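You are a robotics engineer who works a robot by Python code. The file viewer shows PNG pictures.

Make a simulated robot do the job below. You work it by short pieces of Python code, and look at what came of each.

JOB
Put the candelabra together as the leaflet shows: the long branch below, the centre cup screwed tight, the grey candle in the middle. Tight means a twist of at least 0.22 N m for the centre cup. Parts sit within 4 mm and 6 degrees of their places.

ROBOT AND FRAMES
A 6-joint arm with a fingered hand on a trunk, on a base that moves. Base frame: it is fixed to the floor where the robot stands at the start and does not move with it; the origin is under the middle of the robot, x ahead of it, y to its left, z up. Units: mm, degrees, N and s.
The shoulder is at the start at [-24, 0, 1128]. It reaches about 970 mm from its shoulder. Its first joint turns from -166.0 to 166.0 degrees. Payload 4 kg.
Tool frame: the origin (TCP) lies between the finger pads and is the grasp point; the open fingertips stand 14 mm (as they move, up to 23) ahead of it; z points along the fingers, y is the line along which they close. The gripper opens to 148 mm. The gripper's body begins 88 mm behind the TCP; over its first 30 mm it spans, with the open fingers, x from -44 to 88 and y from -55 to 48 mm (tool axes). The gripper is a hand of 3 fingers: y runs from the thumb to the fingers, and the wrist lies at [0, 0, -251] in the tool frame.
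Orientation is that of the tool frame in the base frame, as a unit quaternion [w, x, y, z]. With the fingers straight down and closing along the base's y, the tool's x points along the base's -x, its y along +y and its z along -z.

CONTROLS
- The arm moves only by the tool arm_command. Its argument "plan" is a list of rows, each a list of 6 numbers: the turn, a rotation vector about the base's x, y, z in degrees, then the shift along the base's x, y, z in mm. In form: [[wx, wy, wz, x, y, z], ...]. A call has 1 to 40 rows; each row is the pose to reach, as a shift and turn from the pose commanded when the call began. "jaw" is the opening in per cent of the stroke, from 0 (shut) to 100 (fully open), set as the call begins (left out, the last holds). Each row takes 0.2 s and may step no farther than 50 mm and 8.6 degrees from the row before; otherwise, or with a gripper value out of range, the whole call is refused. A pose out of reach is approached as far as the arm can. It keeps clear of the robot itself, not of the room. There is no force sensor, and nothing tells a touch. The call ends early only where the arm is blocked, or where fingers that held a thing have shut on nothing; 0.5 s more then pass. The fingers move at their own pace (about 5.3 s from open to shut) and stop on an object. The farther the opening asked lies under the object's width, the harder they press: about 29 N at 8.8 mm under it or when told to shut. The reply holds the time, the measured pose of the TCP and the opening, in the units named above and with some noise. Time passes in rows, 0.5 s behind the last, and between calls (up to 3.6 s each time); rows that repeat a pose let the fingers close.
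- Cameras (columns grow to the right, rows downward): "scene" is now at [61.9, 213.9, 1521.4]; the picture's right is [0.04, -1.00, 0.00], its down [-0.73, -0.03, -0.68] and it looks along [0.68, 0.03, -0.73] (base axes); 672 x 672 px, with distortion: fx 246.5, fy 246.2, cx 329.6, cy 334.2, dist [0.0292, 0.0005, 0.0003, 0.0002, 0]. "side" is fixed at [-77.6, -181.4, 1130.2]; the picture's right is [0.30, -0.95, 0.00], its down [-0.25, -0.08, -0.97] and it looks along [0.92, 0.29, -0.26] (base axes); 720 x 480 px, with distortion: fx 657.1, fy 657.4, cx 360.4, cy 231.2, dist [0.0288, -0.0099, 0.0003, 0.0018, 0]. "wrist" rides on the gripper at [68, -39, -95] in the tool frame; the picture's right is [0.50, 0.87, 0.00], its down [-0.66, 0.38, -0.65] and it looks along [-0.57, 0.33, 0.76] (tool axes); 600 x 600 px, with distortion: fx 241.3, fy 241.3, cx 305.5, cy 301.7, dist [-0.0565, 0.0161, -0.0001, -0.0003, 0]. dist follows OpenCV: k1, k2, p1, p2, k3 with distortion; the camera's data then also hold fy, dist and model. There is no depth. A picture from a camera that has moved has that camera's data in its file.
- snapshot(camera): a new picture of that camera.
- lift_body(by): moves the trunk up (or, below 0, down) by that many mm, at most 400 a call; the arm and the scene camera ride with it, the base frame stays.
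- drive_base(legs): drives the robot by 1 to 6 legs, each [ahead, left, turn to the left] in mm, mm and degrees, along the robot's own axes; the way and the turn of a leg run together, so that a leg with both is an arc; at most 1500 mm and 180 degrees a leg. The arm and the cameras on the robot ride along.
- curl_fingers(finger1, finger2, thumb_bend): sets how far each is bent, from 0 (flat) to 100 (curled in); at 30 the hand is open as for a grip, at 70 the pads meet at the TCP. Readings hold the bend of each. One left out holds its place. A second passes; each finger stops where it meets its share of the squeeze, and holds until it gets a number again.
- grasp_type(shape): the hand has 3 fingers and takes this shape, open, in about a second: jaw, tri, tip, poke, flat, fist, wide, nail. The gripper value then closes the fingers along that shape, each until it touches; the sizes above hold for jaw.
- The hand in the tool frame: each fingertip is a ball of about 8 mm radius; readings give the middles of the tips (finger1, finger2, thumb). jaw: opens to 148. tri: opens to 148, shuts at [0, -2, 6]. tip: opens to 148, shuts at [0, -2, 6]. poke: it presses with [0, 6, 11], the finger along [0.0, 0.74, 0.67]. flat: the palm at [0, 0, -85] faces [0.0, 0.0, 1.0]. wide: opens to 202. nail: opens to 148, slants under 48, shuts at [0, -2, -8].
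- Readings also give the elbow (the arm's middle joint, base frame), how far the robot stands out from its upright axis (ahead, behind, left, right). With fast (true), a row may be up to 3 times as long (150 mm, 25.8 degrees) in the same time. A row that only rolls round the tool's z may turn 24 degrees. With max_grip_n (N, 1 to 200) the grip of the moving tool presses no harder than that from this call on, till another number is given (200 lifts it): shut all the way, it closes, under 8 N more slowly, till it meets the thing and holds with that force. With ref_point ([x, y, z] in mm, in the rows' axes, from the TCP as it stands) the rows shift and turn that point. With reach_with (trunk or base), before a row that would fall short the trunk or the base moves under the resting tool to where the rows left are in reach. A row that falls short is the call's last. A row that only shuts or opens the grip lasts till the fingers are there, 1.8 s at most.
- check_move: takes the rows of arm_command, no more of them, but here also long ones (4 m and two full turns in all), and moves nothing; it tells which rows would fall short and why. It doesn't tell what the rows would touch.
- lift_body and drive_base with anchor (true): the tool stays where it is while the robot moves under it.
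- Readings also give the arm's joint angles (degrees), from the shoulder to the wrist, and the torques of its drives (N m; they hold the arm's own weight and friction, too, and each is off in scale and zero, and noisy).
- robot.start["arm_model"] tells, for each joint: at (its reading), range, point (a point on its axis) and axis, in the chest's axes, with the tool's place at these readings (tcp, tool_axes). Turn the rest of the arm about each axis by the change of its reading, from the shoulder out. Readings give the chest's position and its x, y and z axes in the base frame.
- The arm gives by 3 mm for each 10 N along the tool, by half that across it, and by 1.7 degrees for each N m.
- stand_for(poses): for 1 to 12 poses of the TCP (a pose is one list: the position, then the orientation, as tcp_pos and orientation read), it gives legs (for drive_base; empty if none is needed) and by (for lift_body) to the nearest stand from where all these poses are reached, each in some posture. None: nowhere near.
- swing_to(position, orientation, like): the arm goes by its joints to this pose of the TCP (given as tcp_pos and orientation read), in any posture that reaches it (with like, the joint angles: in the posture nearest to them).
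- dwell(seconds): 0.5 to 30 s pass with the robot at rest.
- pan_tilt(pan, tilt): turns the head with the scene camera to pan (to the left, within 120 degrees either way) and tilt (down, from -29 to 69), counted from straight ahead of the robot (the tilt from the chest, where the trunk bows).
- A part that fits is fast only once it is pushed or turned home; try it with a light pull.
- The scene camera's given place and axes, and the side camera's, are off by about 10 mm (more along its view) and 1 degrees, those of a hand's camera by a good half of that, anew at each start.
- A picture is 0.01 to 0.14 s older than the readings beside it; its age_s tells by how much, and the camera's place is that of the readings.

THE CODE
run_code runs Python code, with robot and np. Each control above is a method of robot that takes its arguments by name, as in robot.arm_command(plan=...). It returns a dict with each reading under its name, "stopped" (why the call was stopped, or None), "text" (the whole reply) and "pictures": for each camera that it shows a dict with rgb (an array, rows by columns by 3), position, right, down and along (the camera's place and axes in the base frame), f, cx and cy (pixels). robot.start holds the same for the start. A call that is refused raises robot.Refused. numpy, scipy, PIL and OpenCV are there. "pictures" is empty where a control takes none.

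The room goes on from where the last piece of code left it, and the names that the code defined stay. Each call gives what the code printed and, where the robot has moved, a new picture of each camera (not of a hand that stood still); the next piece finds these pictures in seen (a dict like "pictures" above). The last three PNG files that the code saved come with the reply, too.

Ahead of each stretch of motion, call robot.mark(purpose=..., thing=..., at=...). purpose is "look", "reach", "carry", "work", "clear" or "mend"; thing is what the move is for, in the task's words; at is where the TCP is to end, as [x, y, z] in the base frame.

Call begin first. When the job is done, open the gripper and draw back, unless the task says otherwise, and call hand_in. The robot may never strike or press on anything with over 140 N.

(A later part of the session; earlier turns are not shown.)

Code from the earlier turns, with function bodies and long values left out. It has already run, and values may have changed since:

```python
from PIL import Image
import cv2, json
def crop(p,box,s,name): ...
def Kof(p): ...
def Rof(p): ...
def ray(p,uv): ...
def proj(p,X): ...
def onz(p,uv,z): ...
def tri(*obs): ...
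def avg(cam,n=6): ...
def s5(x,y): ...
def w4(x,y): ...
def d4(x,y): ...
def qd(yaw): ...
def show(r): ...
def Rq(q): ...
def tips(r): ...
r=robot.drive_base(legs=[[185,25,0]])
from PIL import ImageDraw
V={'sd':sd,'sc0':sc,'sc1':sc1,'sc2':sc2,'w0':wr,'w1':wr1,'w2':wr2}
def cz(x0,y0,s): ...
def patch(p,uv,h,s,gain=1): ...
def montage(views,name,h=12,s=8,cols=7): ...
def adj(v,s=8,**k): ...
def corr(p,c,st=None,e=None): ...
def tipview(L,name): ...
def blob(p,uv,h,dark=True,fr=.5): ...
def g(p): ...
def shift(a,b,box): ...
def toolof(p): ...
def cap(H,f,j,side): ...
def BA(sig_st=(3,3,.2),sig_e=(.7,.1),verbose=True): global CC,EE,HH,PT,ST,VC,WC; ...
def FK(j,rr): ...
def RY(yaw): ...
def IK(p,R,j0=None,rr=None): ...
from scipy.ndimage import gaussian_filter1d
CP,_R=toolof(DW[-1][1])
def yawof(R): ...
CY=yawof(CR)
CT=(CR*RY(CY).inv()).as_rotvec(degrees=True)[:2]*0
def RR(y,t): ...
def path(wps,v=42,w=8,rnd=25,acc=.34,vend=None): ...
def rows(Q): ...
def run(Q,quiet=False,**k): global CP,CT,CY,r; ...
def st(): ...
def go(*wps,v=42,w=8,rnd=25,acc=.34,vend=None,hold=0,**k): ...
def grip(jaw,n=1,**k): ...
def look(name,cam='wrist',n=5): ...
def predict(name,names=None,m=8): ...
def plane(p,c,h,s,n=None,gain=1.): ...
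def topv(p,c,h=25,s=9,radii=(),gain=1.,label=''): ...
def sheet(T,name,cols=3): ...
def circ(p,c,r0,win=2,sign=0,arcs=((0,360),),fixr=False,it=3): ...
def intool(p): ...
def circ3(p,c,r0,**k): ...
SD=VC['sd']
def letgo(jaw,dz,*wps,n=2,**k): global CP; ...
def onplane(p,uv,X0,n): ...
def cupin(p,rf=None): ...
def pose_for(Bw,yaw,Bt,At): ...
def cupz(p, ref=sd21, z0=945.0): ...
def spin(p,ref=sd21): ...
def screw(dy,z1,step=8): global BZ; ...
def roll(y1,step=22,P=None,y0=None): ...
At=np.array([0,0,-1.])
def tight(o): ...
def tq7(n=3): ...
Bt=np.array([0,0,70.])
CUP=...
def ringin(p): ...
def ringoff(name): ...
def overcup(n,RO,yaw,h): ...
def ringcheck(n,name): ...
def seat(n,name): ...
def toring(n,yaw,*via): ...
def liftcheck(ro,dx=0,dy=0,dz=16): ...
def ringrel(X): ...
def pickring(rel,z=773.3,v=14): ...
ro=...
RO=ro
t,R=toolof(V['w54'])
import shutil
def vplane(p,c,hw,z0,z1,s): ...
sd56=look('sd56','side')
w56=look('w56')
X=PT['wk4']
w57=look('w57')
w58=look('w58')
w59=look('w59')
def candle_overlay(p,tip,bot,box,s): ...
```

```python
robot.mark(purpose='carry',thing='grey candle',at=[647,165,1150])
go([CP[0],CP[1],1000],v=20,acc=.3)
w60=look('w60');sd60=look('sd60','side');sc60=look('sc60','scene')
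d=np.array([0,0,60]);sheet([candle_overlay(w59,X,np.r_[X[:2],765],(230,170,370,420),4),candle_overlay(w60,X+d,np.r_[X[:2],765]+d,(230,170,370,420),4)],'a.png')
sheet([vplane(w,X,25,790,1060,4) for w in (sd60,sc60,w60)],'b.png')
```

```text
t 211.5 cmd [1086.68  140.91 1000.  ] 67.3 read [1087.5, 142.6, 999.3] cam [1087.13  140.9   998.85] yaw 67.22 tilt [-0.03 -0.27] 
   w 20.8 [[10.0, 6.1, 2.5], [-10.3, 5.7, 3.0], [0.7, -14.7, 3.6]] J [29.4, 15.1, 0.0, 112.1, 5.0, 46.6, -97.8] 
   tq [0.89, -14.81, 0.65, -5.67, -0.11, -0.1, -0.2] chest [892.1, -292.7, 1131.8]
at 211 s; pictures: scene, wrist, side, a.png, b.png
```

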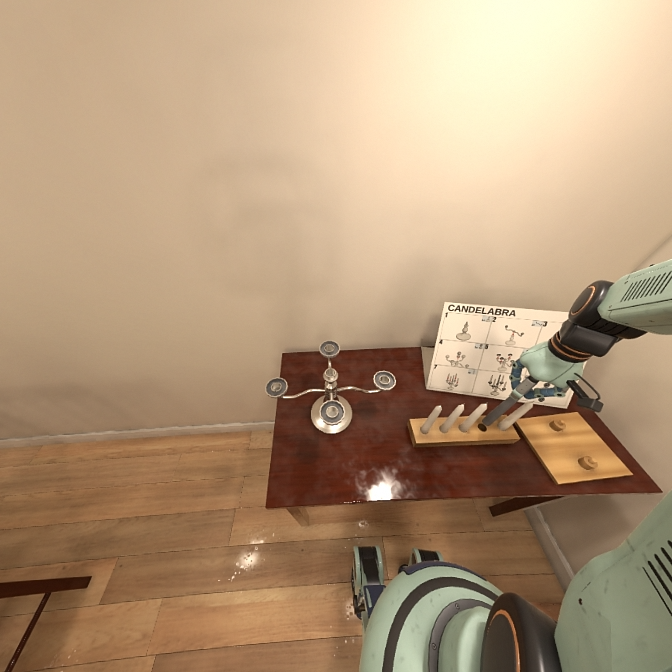

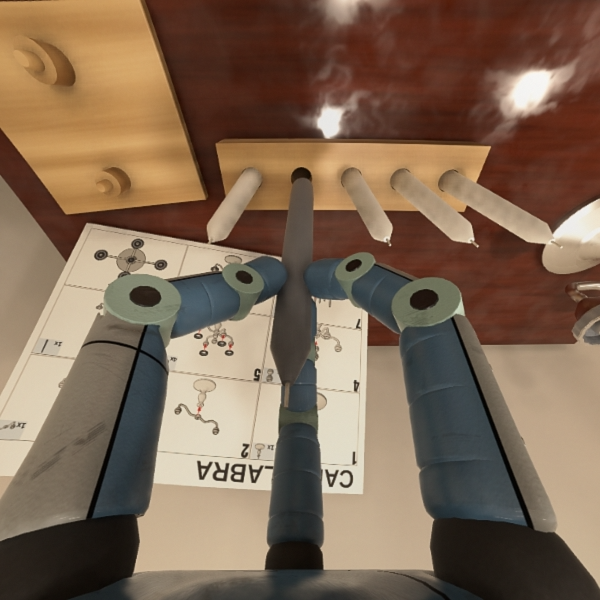

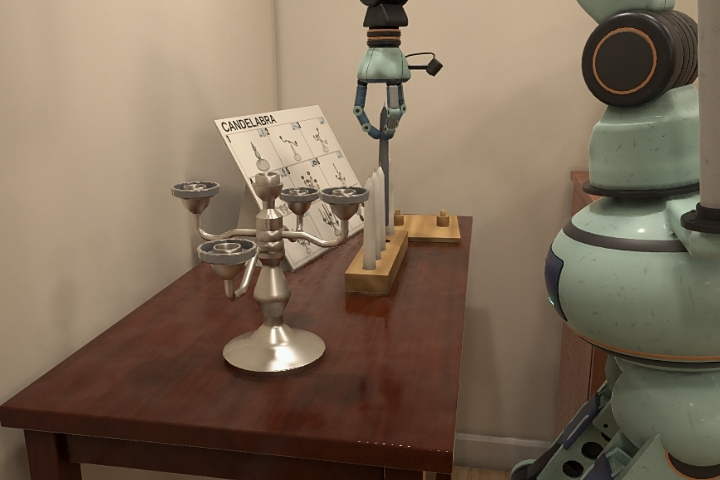

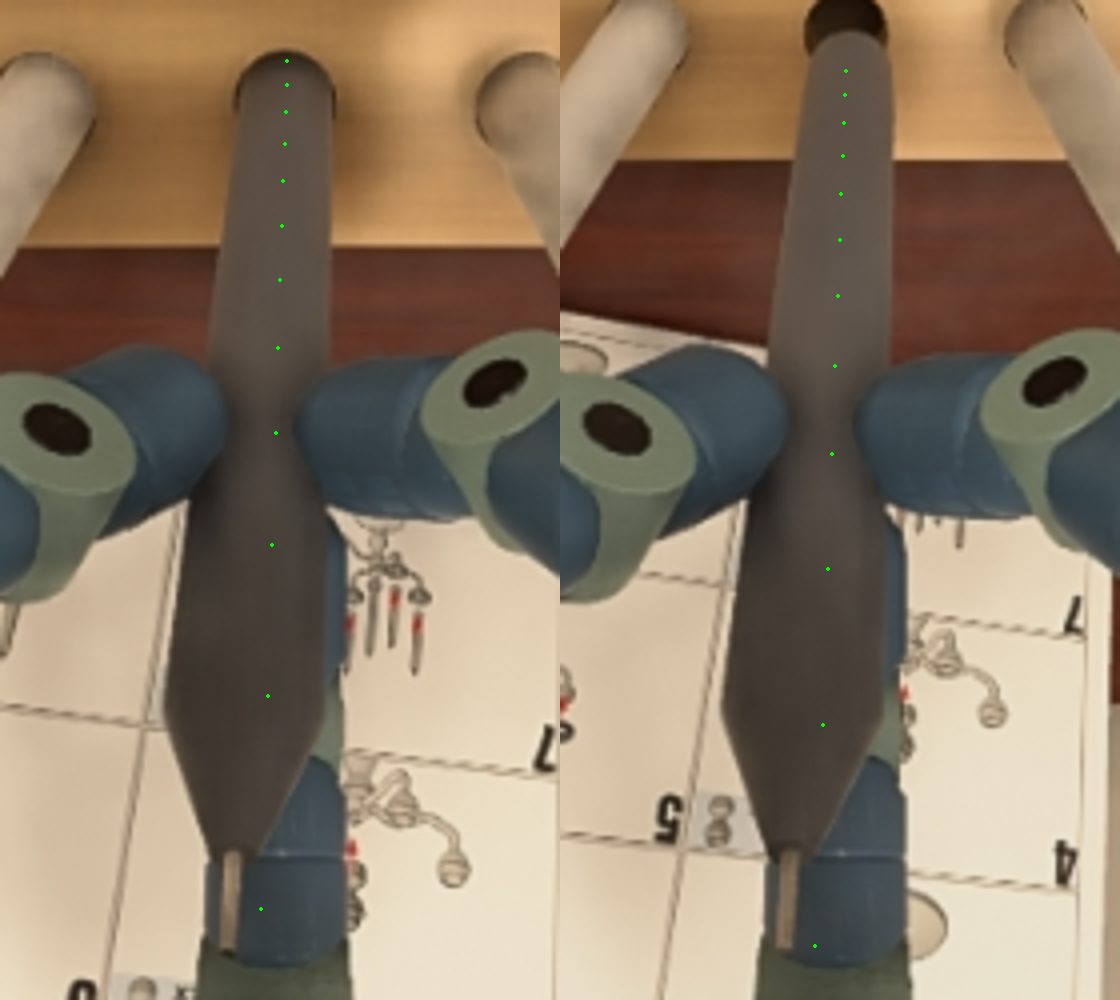

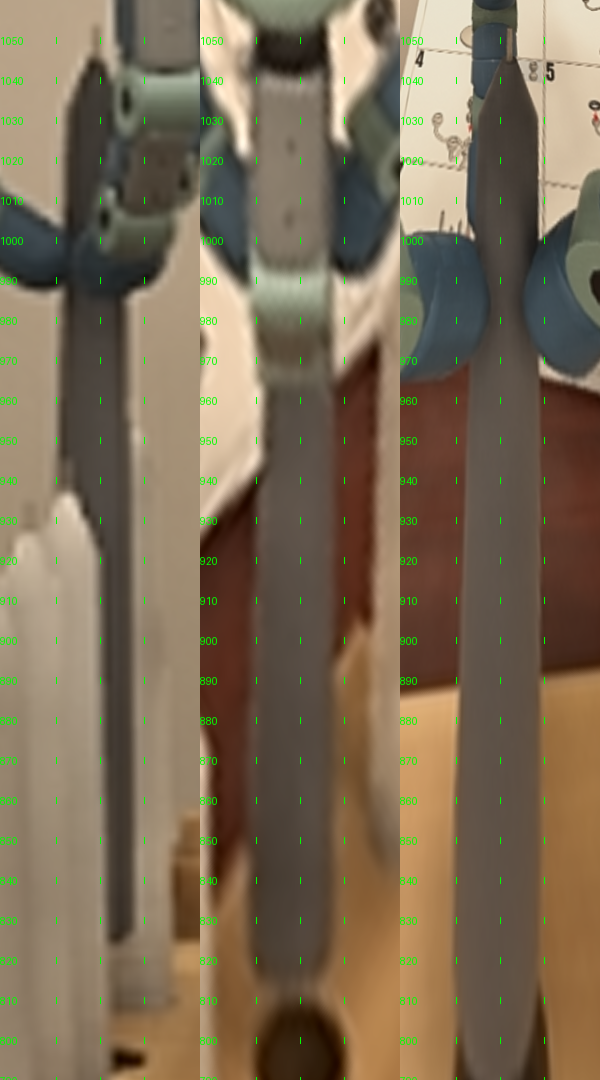

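```python
def lat(p,c):
    d=np.array(c[:2])-p['position'][:2];d/=np.linalg.norm(d);return np.array([d[1],-d[0],0])
def vimg(p,c,hw,z,s=10):
    e=lat(p,c);u=np.arange(-hw*s,hw*s+1)/s;uu,zz=np.meshgrid(u,z)
    X=np.r_[c[:2],0]+uu.reshape(-1,1)*e+zz.reshape(-1,1)*[0,0,1];m=proj(p,X).reshape(len(z),len(u),2).astype(np.float32)
    return cv2.remap(np.float32(p['rgb']),m[...,0],m[...,1],cv2.INTER_CUBIC),e
def fitcandle(p,c,zb,L,h0,h1,rng=9):
    h=np.arange(h0,h1,1.);I,e=vimg(p,c,30,zb+h);Gm=np.linalg.norm(gaussian_filter1d(I,3,axis=1,order=1),axis=2);Gm=np.sqrt(Gm)
    rad=np.interp(h,[0,30,L-15],[10.7,10.7,7.7]);best=(-1,);ii=np.arange(len(h));f=(h-h0)/(h1-h0)
    for dr in(-.3,0,.3):
      for a in np.arange(-rng,rng,.2):
        b=np.arange(-rng,rng,.2)[:,None];x=a+(b-a)*f
        sc_=(Gm[ii,np.round((x-rad-dr+30)*10).astype(int)]+Gm[ii,np.round((x+rad+dr+30)*10).astype(int)]).mean(1);k=sc_.argmax()
        if sc_[k]>best[0]:best=(sc_[k],a,b[k,0],dr)
    _,a,b,dr=best;sl=(b-a)/(h1-h0);return e[:2],a-sl*h0,sl
def candlecheck(n,name,L,D):
    w=look(name);s=look('s'+name,'side');c=CUP[n];t,R=toolof(V[name]);zb=CP[2]-D
    e1,o1,s1=fitcandle(s,c,zb,L,10,D-20);e2,o2,s2=fitcandle(w,c,zb,L,10,D-30)
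    cam=CY+210;k=circ(w,c,13.85,2,0,arcs=((cam-120,cam+120),),fixr=True);k2=circ(w,c,11.9,1.2,0,arcs=((cam-110,cam+110),),fixr=True)
    oc=(k[0]-c)[:2]@e2;print('side',round(o1,2),round(np.degrees(s1),2),'wrist',round(o2,2),round(np.degrees(s2),2),'cup in wrist',round(oc,2),k[2],round((k2[0]-c)[:2]@e2,2),k2[2])
    M=np.array([e1,e2]);off=np.linalg.solve(M,[o1,o2-oc]);sl=np.linalg.solve(M,[s1,s2]);print('foot offset',off,'lean',np.degrees(sl))
    T=[]
    for p,o,k_ in[(s,o1,s1),(w,o2,s2)]:
        im=Image.fromarray(vplane(p,c,35,zb-80,zb+120,5));d=ImageDraw.Draw(im)
        for h in range(0,120,5):
            for sg in(-1,1):
                x=(35+o+k_*h+sg*np.interp(h,[0,30,L-15],[10.7,10.7,7.7]))*5;y=(120-h)*5;d.ellipse([x-1,y-1,x+1,y+1],fill=(255,0,0))
        T.append(np.array(im))
    T.append(np.vstack([topv(w,c,h=25,s=10,radii=[11.9,13.85]),patch(s,proj(s,c+[0,0,8])[0],25,10,1.2)]))
    Image.fromarray(np.hstack(T)).save('a.png');return off,sl
c=CUP['C']
go([1082,132,1110],[1020,115,1185],[c[0]+25,c[1]-5,1205],[c[0]+1,c[1]-1.5,1195],[c[0]+1,c[1]-1.5,1178],v=40,rnd=14,acc=.25,vend=.18)
off,sl=candlecheck('C','w61',220,174)
```

```text
t 215.7 cmd [ 648.2  163.5 1178. ] 67.3 read [649.1, 162.5, 1178.1] cam [ 650.22  165.11 1177.66] yaw 67.27 tilt [-0.11 -0.19] 
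   w 20.3 [[10.3, 5.4, 3.7], [-10.3, 5.7, 3.0], [0.6, -15.0, 4.3]] J [-29.7, 10.3, 0.0, 87.0, -3.6, 76.3, -34.7] 
   tq [-0.89, -14.89, 0.66, -6.82, -0.08, -0.07, -0.23] chest [892.1, -292.8, 1131.8]
side -0.85 1.43 wrist -0.34 1.97 cup in wrist -0.9 0.54 0.82 0.58
foot offset [0.42 1.15] lean [ 2.06 -0.6 ]
at 216 s; pictures: scene, wrist, side, a.png
```

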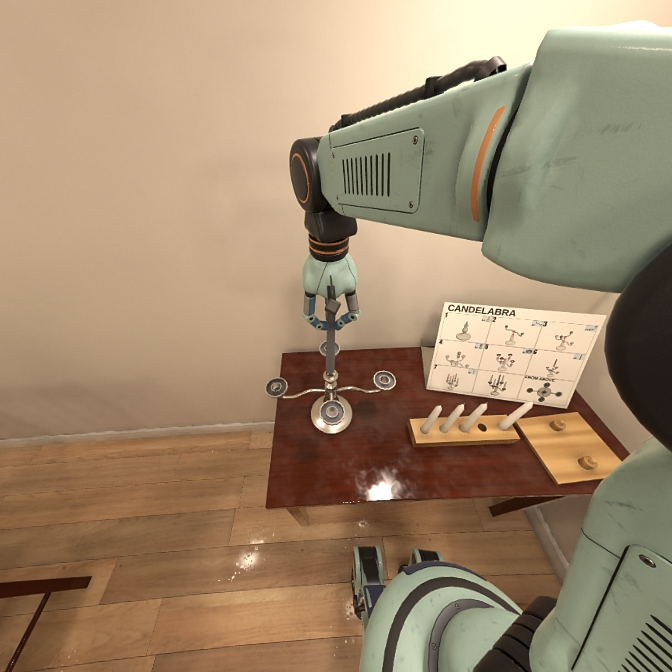

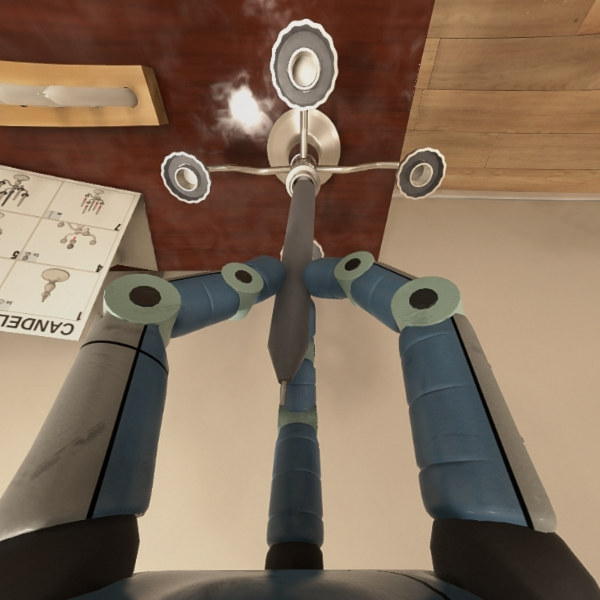

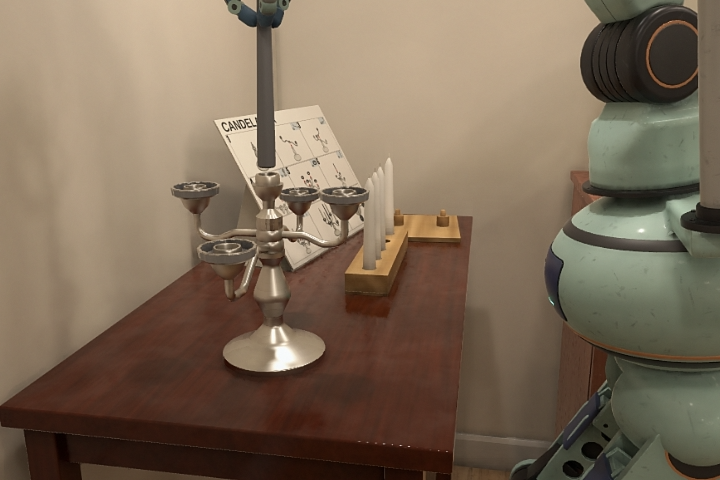

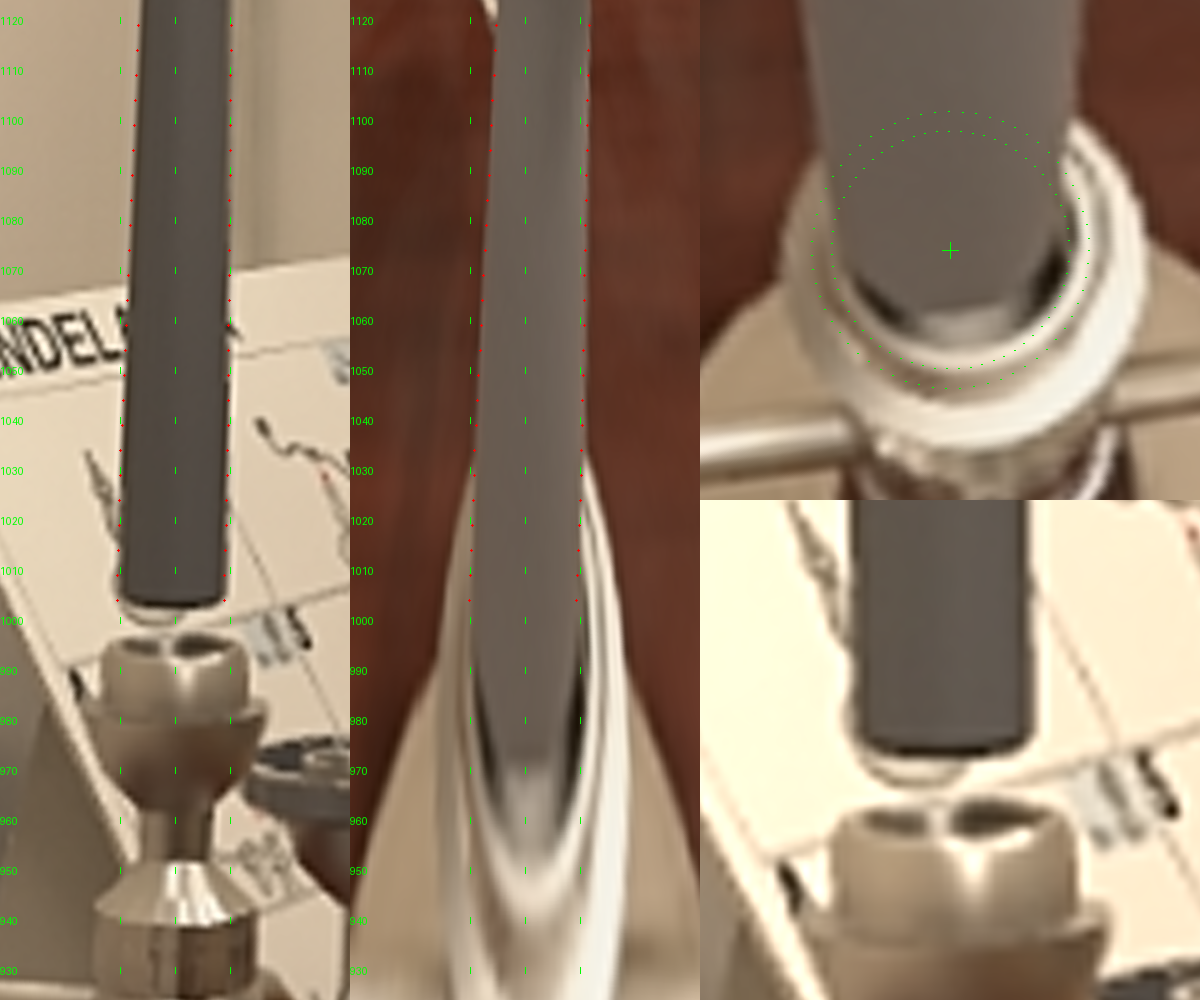

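```python
def candle_pose(n,off,sl,D):
    global Bt,At
    Bw=np.r_[CUP[n][:2]+off,CP[2]-D];ax=np.r_[sl,1];ax/=np.linalg.norm(ax);Rn=RR(CY,CT);Bt=Rn.inv().apply(Bw-CP);At=Rn.inv().apply(ax)
def at_depth(n,d): return pose_for(CUP[n]-[0,0,d],CY,Bt,At)
for dpt in (16,20,24,28):
    print(dpt,circ(VC['w53'],CUP['SN']-[0,0,dpt],11.3,2,0,arcs=((0,200),)),circ(VC['w56'],CUP['SF']-[0,0,dpt],11.3,2,0,arcs=((30,190),)))
print(circ(VC['w53'],CUP['SN'],13.85,2,-1),circ(VC['w56'],CUP['SF'],13.85,2,-1))
candle_pose('C',np.array([-1.35,.3]),sl,174)
go(at_depth('C',-4),v=5,w=1.2,acc=.6)
off,sl=candlecheck('C','w62',220,174)
```

```text
16 (array([658.64,  69.05, 960.9 ]), 10.89, 0.91) (array([638.18, 256.8 , 961.5 ]), 11.2, 0.74)
20 (array([658.84,  70.27, 956.9 ]), 11.14, 0.9) (array([637.42, 258.63, 957.5 ]), 11.48, 0.65)
24 (array([659.04,  71.4 , 952.9 ]), 11.48, 0.9) (array([635.38, 260.65, 953.5 ]), 10.57, 0.67)
28 (array([659.26,  72.62, 948.9 ]), 11.71, 0.88) (array([635.96, 257.85, 949.5 ]), 13.48, 0.5)
(array([658.97,  70.88, 976.9 ]), 13.84, 0.87) (array([636.77, 260.03, 977.5 ]), 13.92, 1.0)
t 216.8 cmd [ 643.31  165.01 1173.28] 67.3 read [644.3, 165.3, 1174.7] cam [ 643.78  166.29 1172.  ] yaw 67.24 tilt [ 2.2  -0.81] 
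   w 20.3 [[11.1, 5.5, 3.5], [-10.3, 5.7, 3.0], [0.6, -15.0, 4.3]] J [-31.0, 12.3, 0.0, 85.2, -5.4, 78.0, -33.0] 
   tq [-0.37, -15.7, 0.64, -7.33, -0.07, 0.16, -0.12] chest [892.0, -292.8, 1131.8]
side 0.24 -0.24 wrist 0.27 -0.43 cup in wrist -0.16 0.6 0.26 0.84
foot offset [ 0.43 -0.06] lean [-0.43  0.06]
at 217 s; pictures: scene, wrist, side, a.png
```

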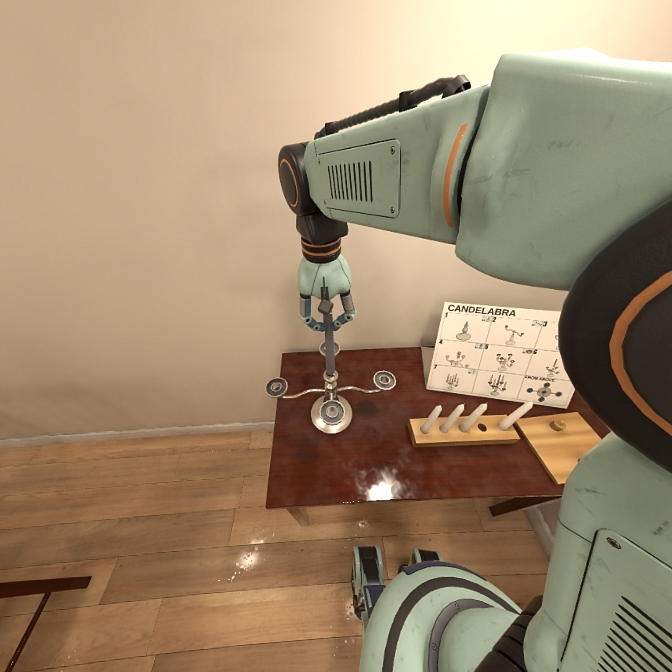

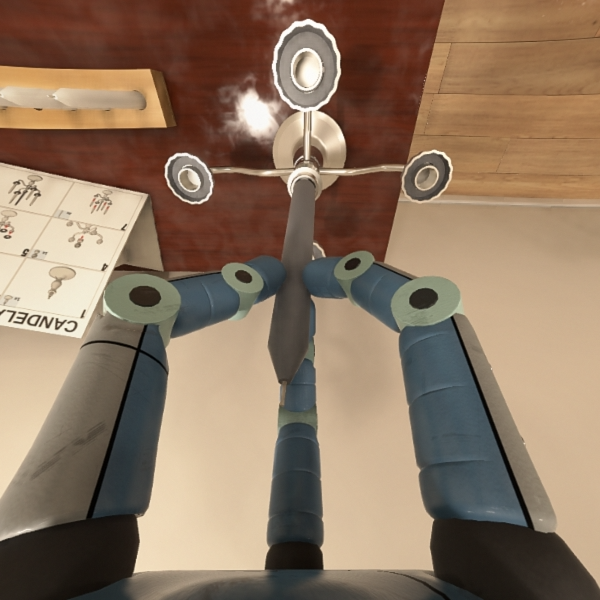

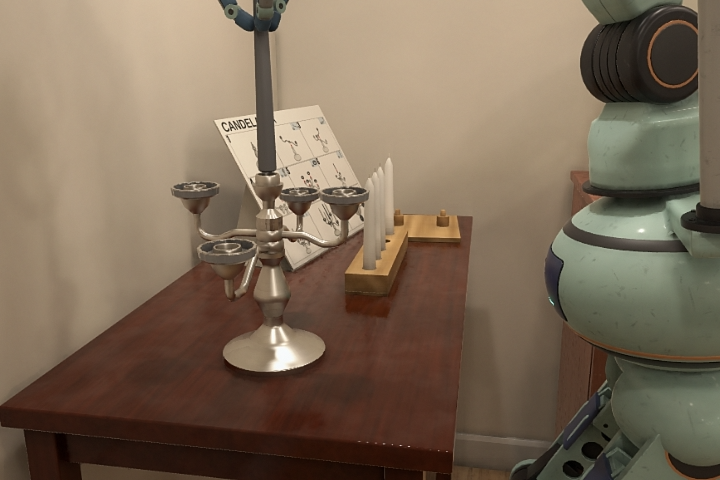

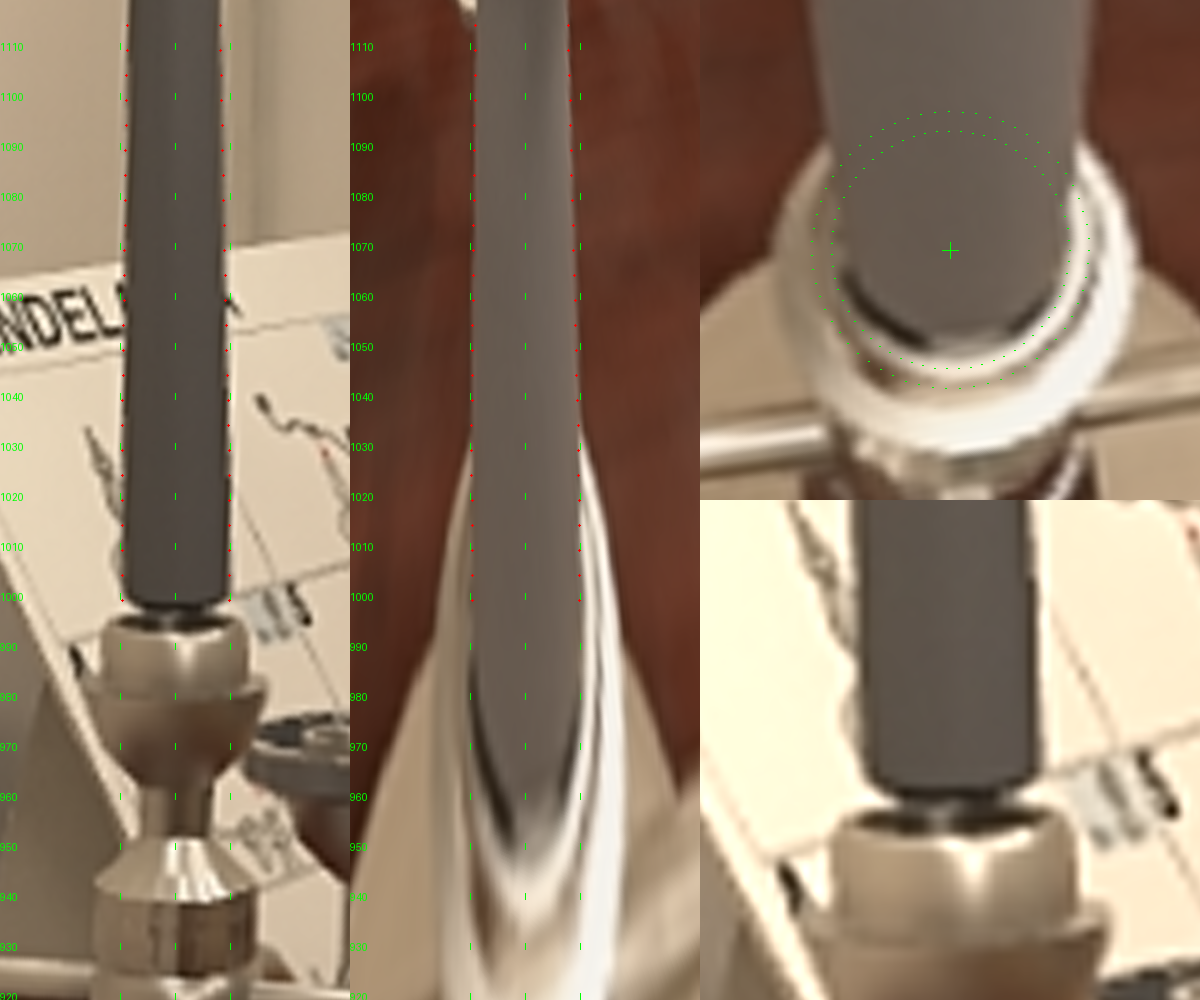

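```python
def wickshift(a,b): return shift(a,b,(268,350,306,412)).round(2)
def state(n,name,ref):
    w=look(name);s=look('s'+name,'side');t,R=toolof(V[name]);z=(t[2]+r['tcp_pos'][2])/2
    print('depth by hand %.1f'%(CUP[n][2]-(z+(R@Bt)[2])),'give %.1f'%(z-CP[2]),'candle in hand px',wickshift(VC[ref],w),'foot',shift(sd56,s,(215,325,335,380)).round(2),'LA cup',shift(sd56,s,(200,262,252,302)).round(2))
    return w,s
go(at_depth('C',26),v=6,acc=.5,vend=.3)
w63,s63=state('C','w63','w62')
sheet([patch(x,(295,290),135,2.5) for x in (VC['w62'],w63)],'a.png')
```

```text
t 218.3 cmd [ 643.31  165.01 1143.28] 67.3 read [643.8, 167.1, 1145.6] cam [ 643.97  166.22 1146.21] yaw 67.19 tilt [ 2.04 -0.67] 
   w 20.4 [[9.9, 5.1, 2.6], [-10.3, 5.7, 3.0], [0.6, -15.0, 4.3]] J [-30.7, 13.0, 0.0, 88.6, -5.4, 73.8, -32.8] 
   tq [-0.8, -11.64, 0.75, -5.14, -0.01, -0.02, -0.15] chest [892.4, -293.2, 1131.9]
depth by hand 23.4 give 2.6 candle in hand px [-0.24  1.37] foot [-0.02 -0.  ] LA cup [-0.11  0.06]
at 218 s; pictures: scene, wrist, side, a.png
```

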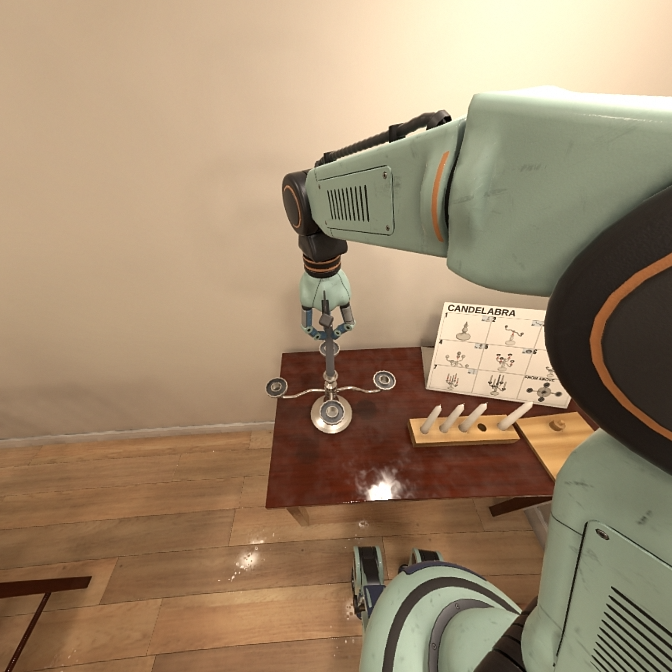

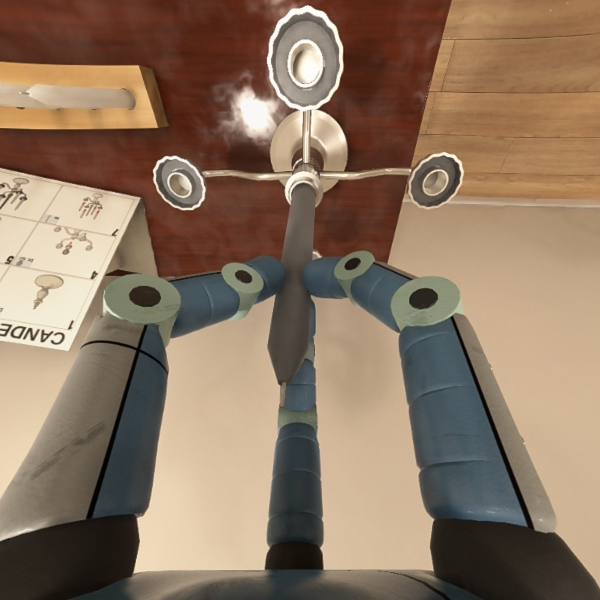

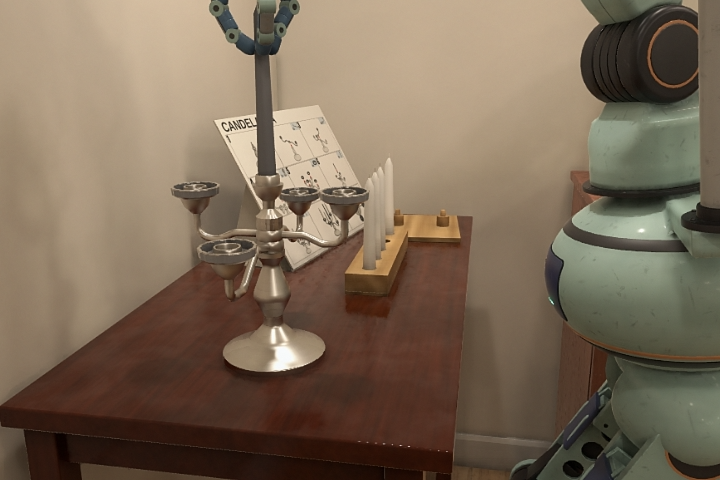

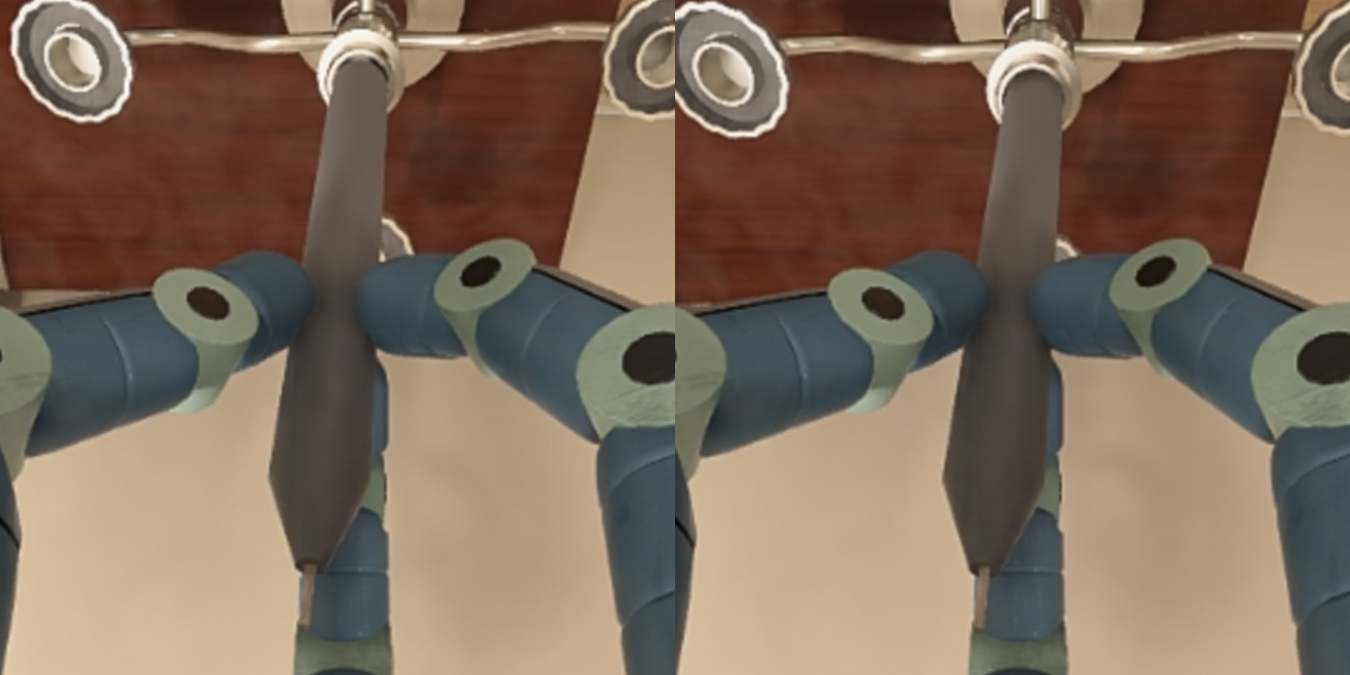

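```python
robot.mark(purpose='work',thing='grey candle',at=[643,165,1146])
go(at_depth('C',29),v=3,acc=.6)
w64,s64=state('C','w64','w62');print(shift(s63,s64,(205,0,300,55)))
go(at_depth('C',20.5),v=4,acc=.6)
w65,s65=state('C','w65','w62');print(shift(s63,s65,(205,0,300,55)))
```

```text
t 219.0 cmd [ 643.31  165.01 1140.28] 67.3 read [644.2, 167.2, 1145.1] cam [ 644.84  166.25 1144.84] yaw 67.22 tilt [ 2.1  -0.72] 
   w 20.6 [[9.9, 5.1, 2.6], [-10.3, 5.7, 3.0], [0.6, -15.0, 4.3]] J [-30.6, 13.0, 0.0, 88.7, -5.4, 73.6, -32.8] 
   tq [0.1, -8.38, 0.68, -2.19, 0.02, -0.24, -0.17] chest [892.5, -293.4, 1131.9]
depth by hand 24.3 give 4.7 candle in hand px [-0.7   2.98] foot [-0.01 -0.  ] LA cup [-0.1   0.05]
[0.16 0.41]
t 220.1 cmd [ 643.31  165.01 1148.78] 67.3 read [645.0, 165.7, 1149.9] cam [ 644.08  166.68 1147.79] yaw 67.20 tilt [ 2.23 -0.82] 
   w 20.7 [[9.9, 5.1, 2.6], [-10.3, 5.7, 3.0], [0.6, -15.0, 4.3]] J [-30.7, 12.8, 0.0, 88.4, -5.4, 74.2, -32.8] 
   tq [-1.21, -15.33, 0.62, -7.28, -0.08, 0.2, -0.2] chest [892.0, -292.7, 1131.8]
depth by hand 20.4 give 0.1 candle in hand px [-0.26  0.42] foot [-0.02 -0.  ] LA cup [-0.14  0.06]
[ 0.22 -1.24]
at 220 s; pictures: scene, wrist, side
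```

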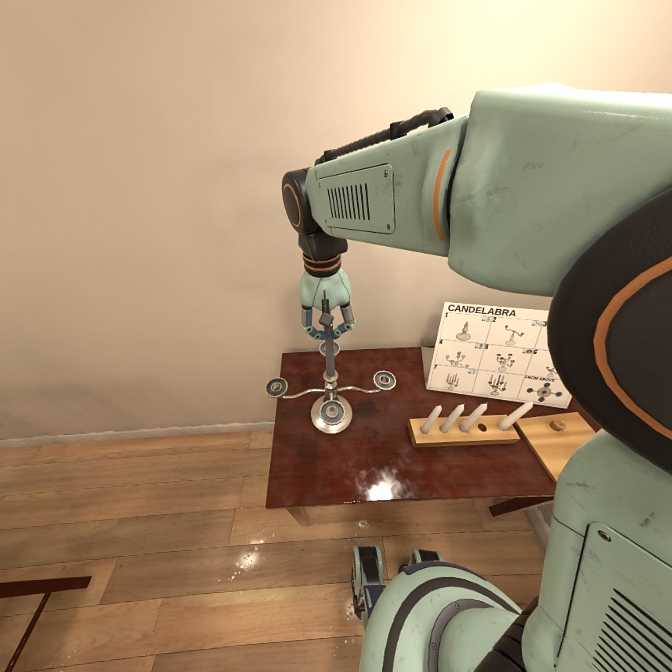

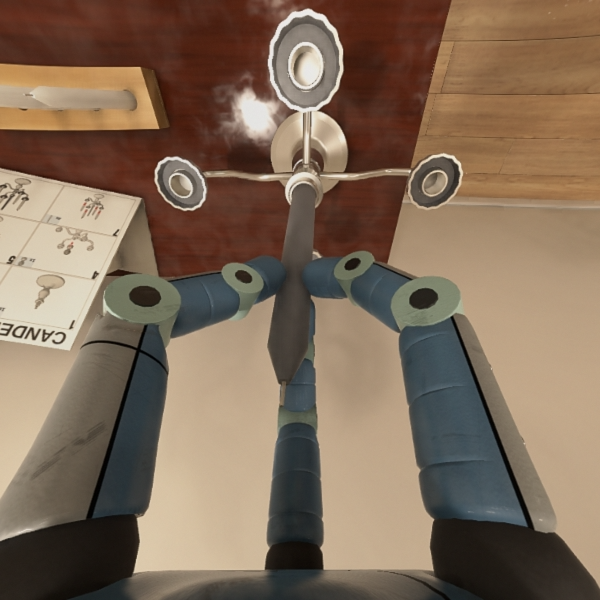

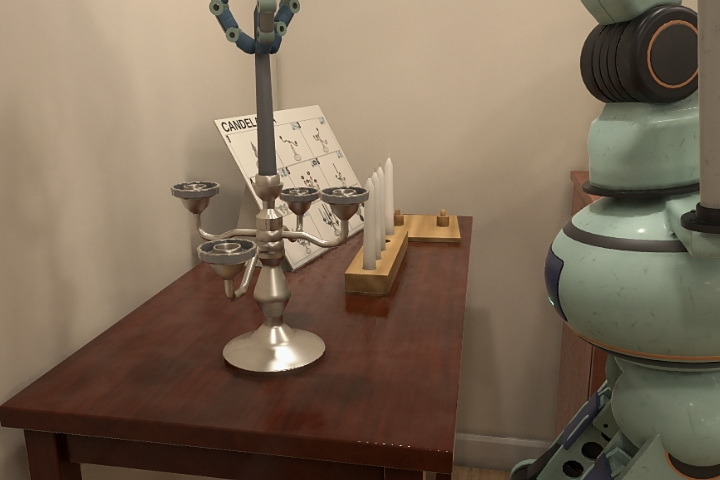

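```python
go(at_depth('C',-2),v=10,acc=.5,quiet=True)
w66,s66=state('C','w66','w62')
go(at_depth('C',28),v=6,acc=.5,vend=.3)
w67,s67=state('C','w67','w62')
go(at_depth('C',22.6),v=3,acc=.6)
w68,s68=state('C','w68','w62')
for v,d in [('sw62',-4),('sw63',26),('sw64',29),('sw65',20.5),('sw66',-2),('sw67',28),('sw68',22.6)]:
    b=blob(VC[v],(231,10.5 if d<0 else 33 if d<21 else 34),5,fr=.5);print(v,d,np.round(b,2),onplane(SD,b,[630,200,0],[.9,.43,0])[2].round(2))
```

```text
depth by hand -2.6 give 0.6 candle in hand px [-0.02 -0.15] foot [-0.01 -0.01] LA cup [-0.16  0.06]
t 222.8 cmd [ 643.31  165.01 1141.28] 67.3 read [644.1, 165.4, 1146.7] cam [ 645.76  165.88 1146.74] yaw 67.11 tilt [ 2.15 -0.65] 
   w 20.4 [[11.2, 4.5, 3.8], [-10.3, 5.7, 3.0], [0.6, -15.0, 4.3]] J [-30.7, 12.9, 0.0, 88.7, -5.4, 73.6, -32.8] 
   tq [-0.52, -9.51, 0.36, -2.93, 0.03, -0.19, -0.16] chest [892.5, -293.3, 1131.9]
depth by hand 22.6 give 5.4 candle in hand px [-0.37  2.23] foot [-0.03 -0.  ] LA cup [-0.11  0.07]
t 223.6 cmd [ 643.31  165.01 1146.68] 67.3 read [644.9, 165.3, 1147.2] cam [ 644.48  166.53 1146.74] yaw 67.22 tilt [ 2.11 -0.79] 
   w 20.6 [[11.2, 4.5, 3.8], [-10.3, 5.7, 3.0], [0.6, -15.0, 4.3]] J [-30.6, 12.9, 0.0, 88.6, -5.4, 74.0, -32.9] 
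   tq [-0.58, -14.89, 0.75, -7.25, -0.06, 0.12, -0.17] chest [892.1, -292.8, 1131.7]
depth by hand 22.3 give 0.3 candle in hand px [-0.71  0.42] foot [-0.    0.01] LA cup [-0.12  0.05]
sw62 -4 [230.38  11.37] 1180.49
sw63 26 [231.31  35.62] 1154.41
sw64 29 [231.49  35.86] 1154.15
sw65 20.5 [231.69  34.46] 1155.67
sw66 -2 [230.76  13.04] 1178.72
sw67 28 [231.7   35.77] 1154.25
sw68 22.6 [231.86  35.48] 1154.56
at 224 s; pictures: scene, wrist, side
```

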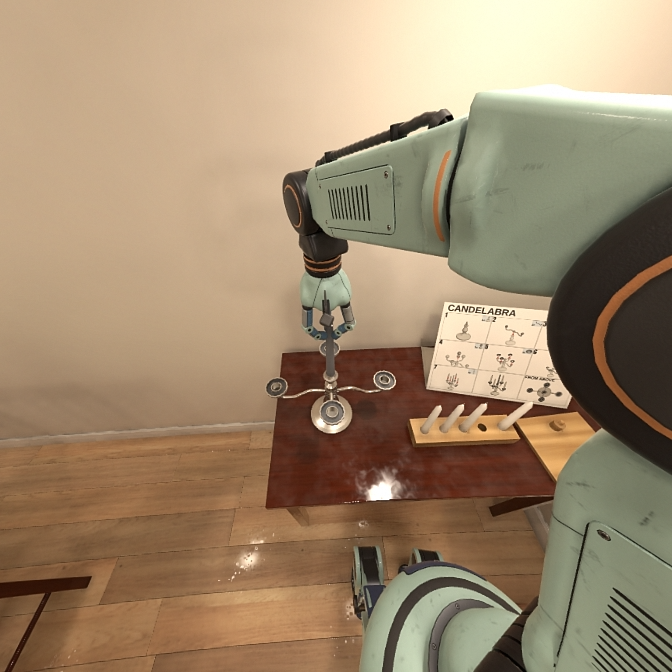

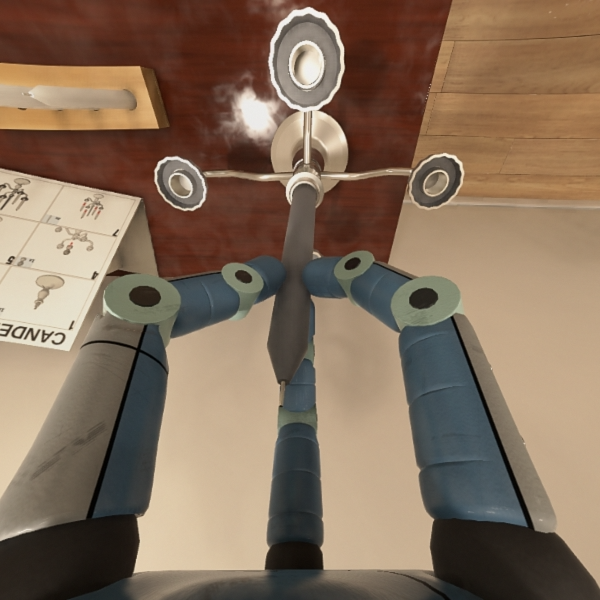

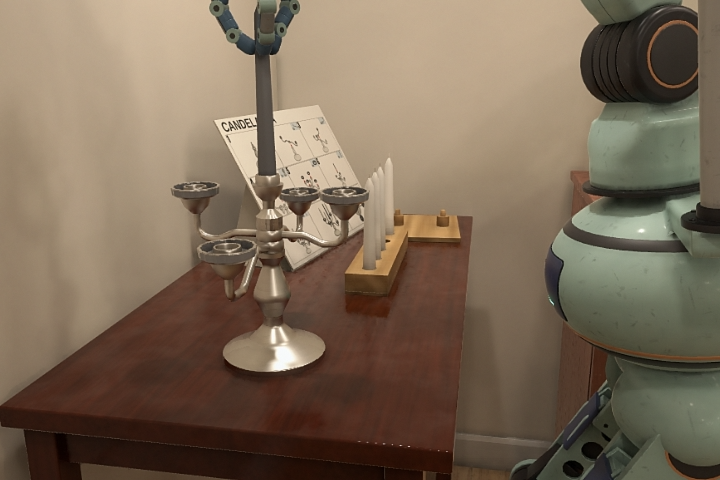

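```python
robot.mark(purpose='clear',thing='grey candle',at=[680,160,1240])
c=CUP['C'];letgo(23,0,[c[0]-1,c[1],1185,CY,0,0],[c[0]-1,c[1],1232],[690,160,1242],n=1,rnd=7)
w69=look('w69');s69=look('s69','side')
def lean(n,L,s,w=None):
    for p in [s]+([w] if w else []):
        e,o,k=fitcandle(p,CUP[n],CUP[n][2]-22,L,32,L-22);print(n,'lean %.2f offset at foot %.2f'%(np.degrees(k),o))
lean('C',220,s69)
def tocandle(k,*via):
    X=PT[k];robot.mark(purpose='reach',thing='white candle',at=[float(X[0]),float(X[1]),900.])
    go(*via,[X[0]-.7,X[1]+.6,1000,67.3],[X[0]-.7,X[1]+.6,950],rnd=14,vend=.25)
    w=look('t');t=toolof(V['t'])[0];e,o,k_=fitcandle(w,X,766,180,45,160);print('wrist lateral',o+k_*130,np.degrees(k_),'hand',(t-X)[:2]@e)
    sheet([patch(w,(299,240),100,3.2),topv(w,np.r_[t[:2],954.8],h=16,s=20)],'b.png')
tocandle('wk1',[860,125,1150])
```

```text
t 225.9 cmd [ 690.  160. 1242.] 67.3 read [691.1, 159.4, 1242.4] cam [ 690.7  161.2 1243.1] yaw 67.20 tilt [-0.18 -0.03] 
   w 34.5 [[21.9, 13.2, 6.1], [-22.3, 12.2, 5.9], [-0.4, -24.7, 5.5]] J [-25.6, 5.8, 0.0, 82.3, -3.0, 85.1, -39.3] 
   tq [-0.78, -13.83, 0.68, -7.33, -0.16, 0.12, -0.2] chest [891.9, -292.6, 1131.8]
C lean 0.00 offset at foot -0.20
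t 228.9 cmd [920.67 119.18 950.  ] 67.3 read [921.4, 119.5, 949.0] cam [921.04 120.03 948.94] yaw 67.25 tilt [-0.05 -0.12] 
   w 34.5 [[21.9, 13.2, 6.1], [-22.3, 12.2, 5.9], [-0.4, -24.7, 5.5]] J [7.3, 12.2, 0.0, 127.0, 1.9, 33.5, -73.8] 
   tq [0.29, -13.64, 0.38, -4.35, -0.04, -0.03, -0.11] chest [892.1, -292.8, 1131.8]
wrist lateral -1.2956521739130709 -0.19928966787158997 hand -0.2158732475729388
at 229 s; pictures: scene, wrist, side, b.png
```

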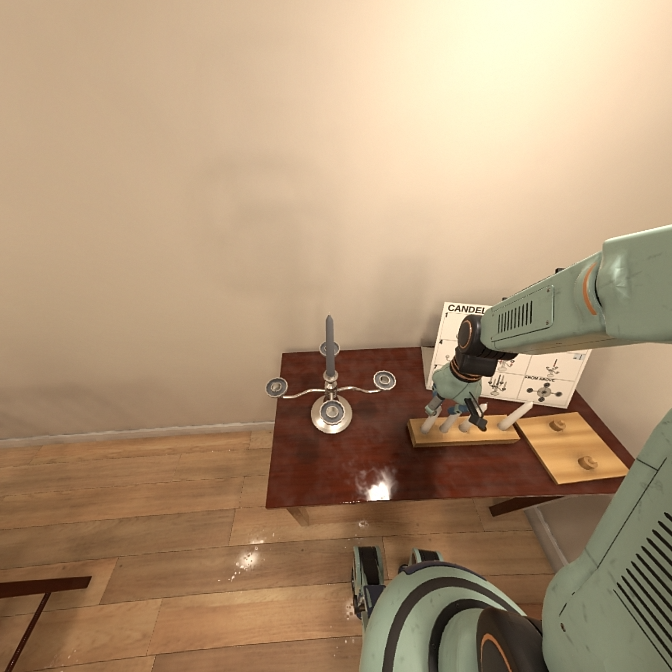

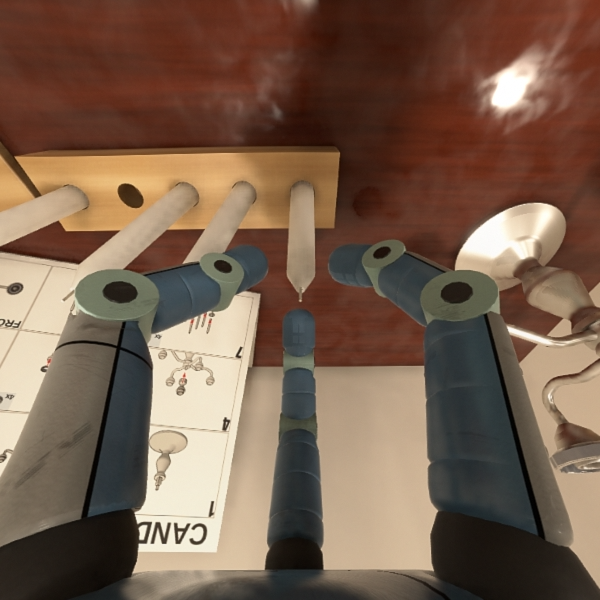

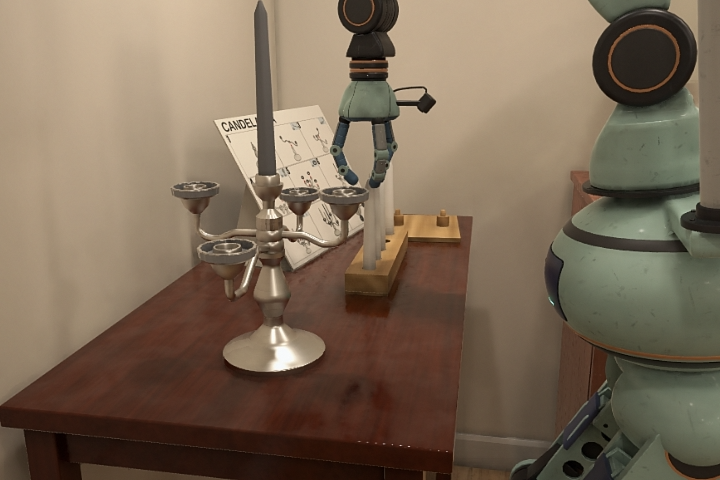

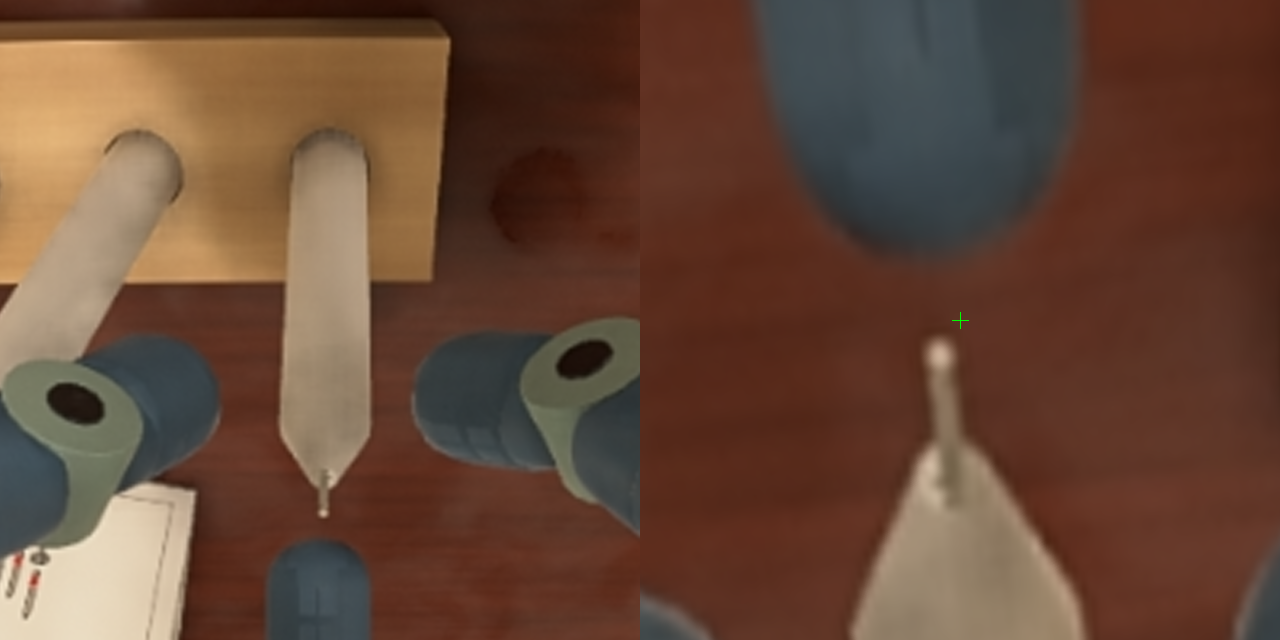

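```python
def pickcandle(dx,dy):
    go([CP[0]+dx,CP[1]+dy,900],v=18,vend=.3,quiet=True)
    grip(8.8,n=1);look('g')
    return (not r['stopped']) and 17<r['grip_width']<24
if pickcandle(-2.3,-.5):
    c=CUP['SF'];robot.mark(purpose='carry',thing='white candle',at=[637,259,1090])
    go([CP[0],CP[1],985],[895,135,1110,85],[790,245,1150,112],[c[0]+20,c[1]+3,1142,117],[c[0],c[1],1135],[c[0],c[1],1119],v=36,rnd=13,acc=.2,vend=.16)
    off,sl=candlecheck('SF','w70',180,134)
```

```text
t 231.8 cmd [918.37 118.68 900.  ] 67.3 read [919.5, 119.7, 899.8] cam [919.03 118.46 900.05] yaw 67.18 tilt [-0.06 -0.05] 
   w 21.4 [[9.7, 6.4, 3.1], [-8.5, 5.5, 3.5], [0.3, -15.3, 3.4]] J [6.7, 18.9, 0.0, 128.4, 2.2, 25.4, -73.7] 
   tq [0.05, -14.21, 0.49, -4.71, -0.14, 0.06, -0.12] chest [892.1, -292.8, 1131.8]
t 236.3 cmd [ 636.6  258.7 1119. ] 117.0 read [636.2, 259.7, 1118.9] cam [ 636.31  259.92 1119.31] yaw 116.84 tilt [-0.01 -0.  ] 
   w 22.0 [[11.1, 5.2, 3.0], [-8.7, 4.9, 2.2], [-0.6, -15.5, 4.3]] J [-25.2, 26.2, 0.0, 71.7, -3.3, 75.3, -88.8] 
   tq [-1.25, -19.71, 0.75, -7.2, -0.08, -0.12, -0.13] chest [892.0, -292.7, 1131.8]
side -2.83 1.32 wrist 0.63 0.98 cup in wrist 0.65 0.99 0.74 0.89
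foot offset [-2.53  1.76] lean [ 2.07 -0.27]
at 236 s; pictures: scene, wrist, side, a.png
```

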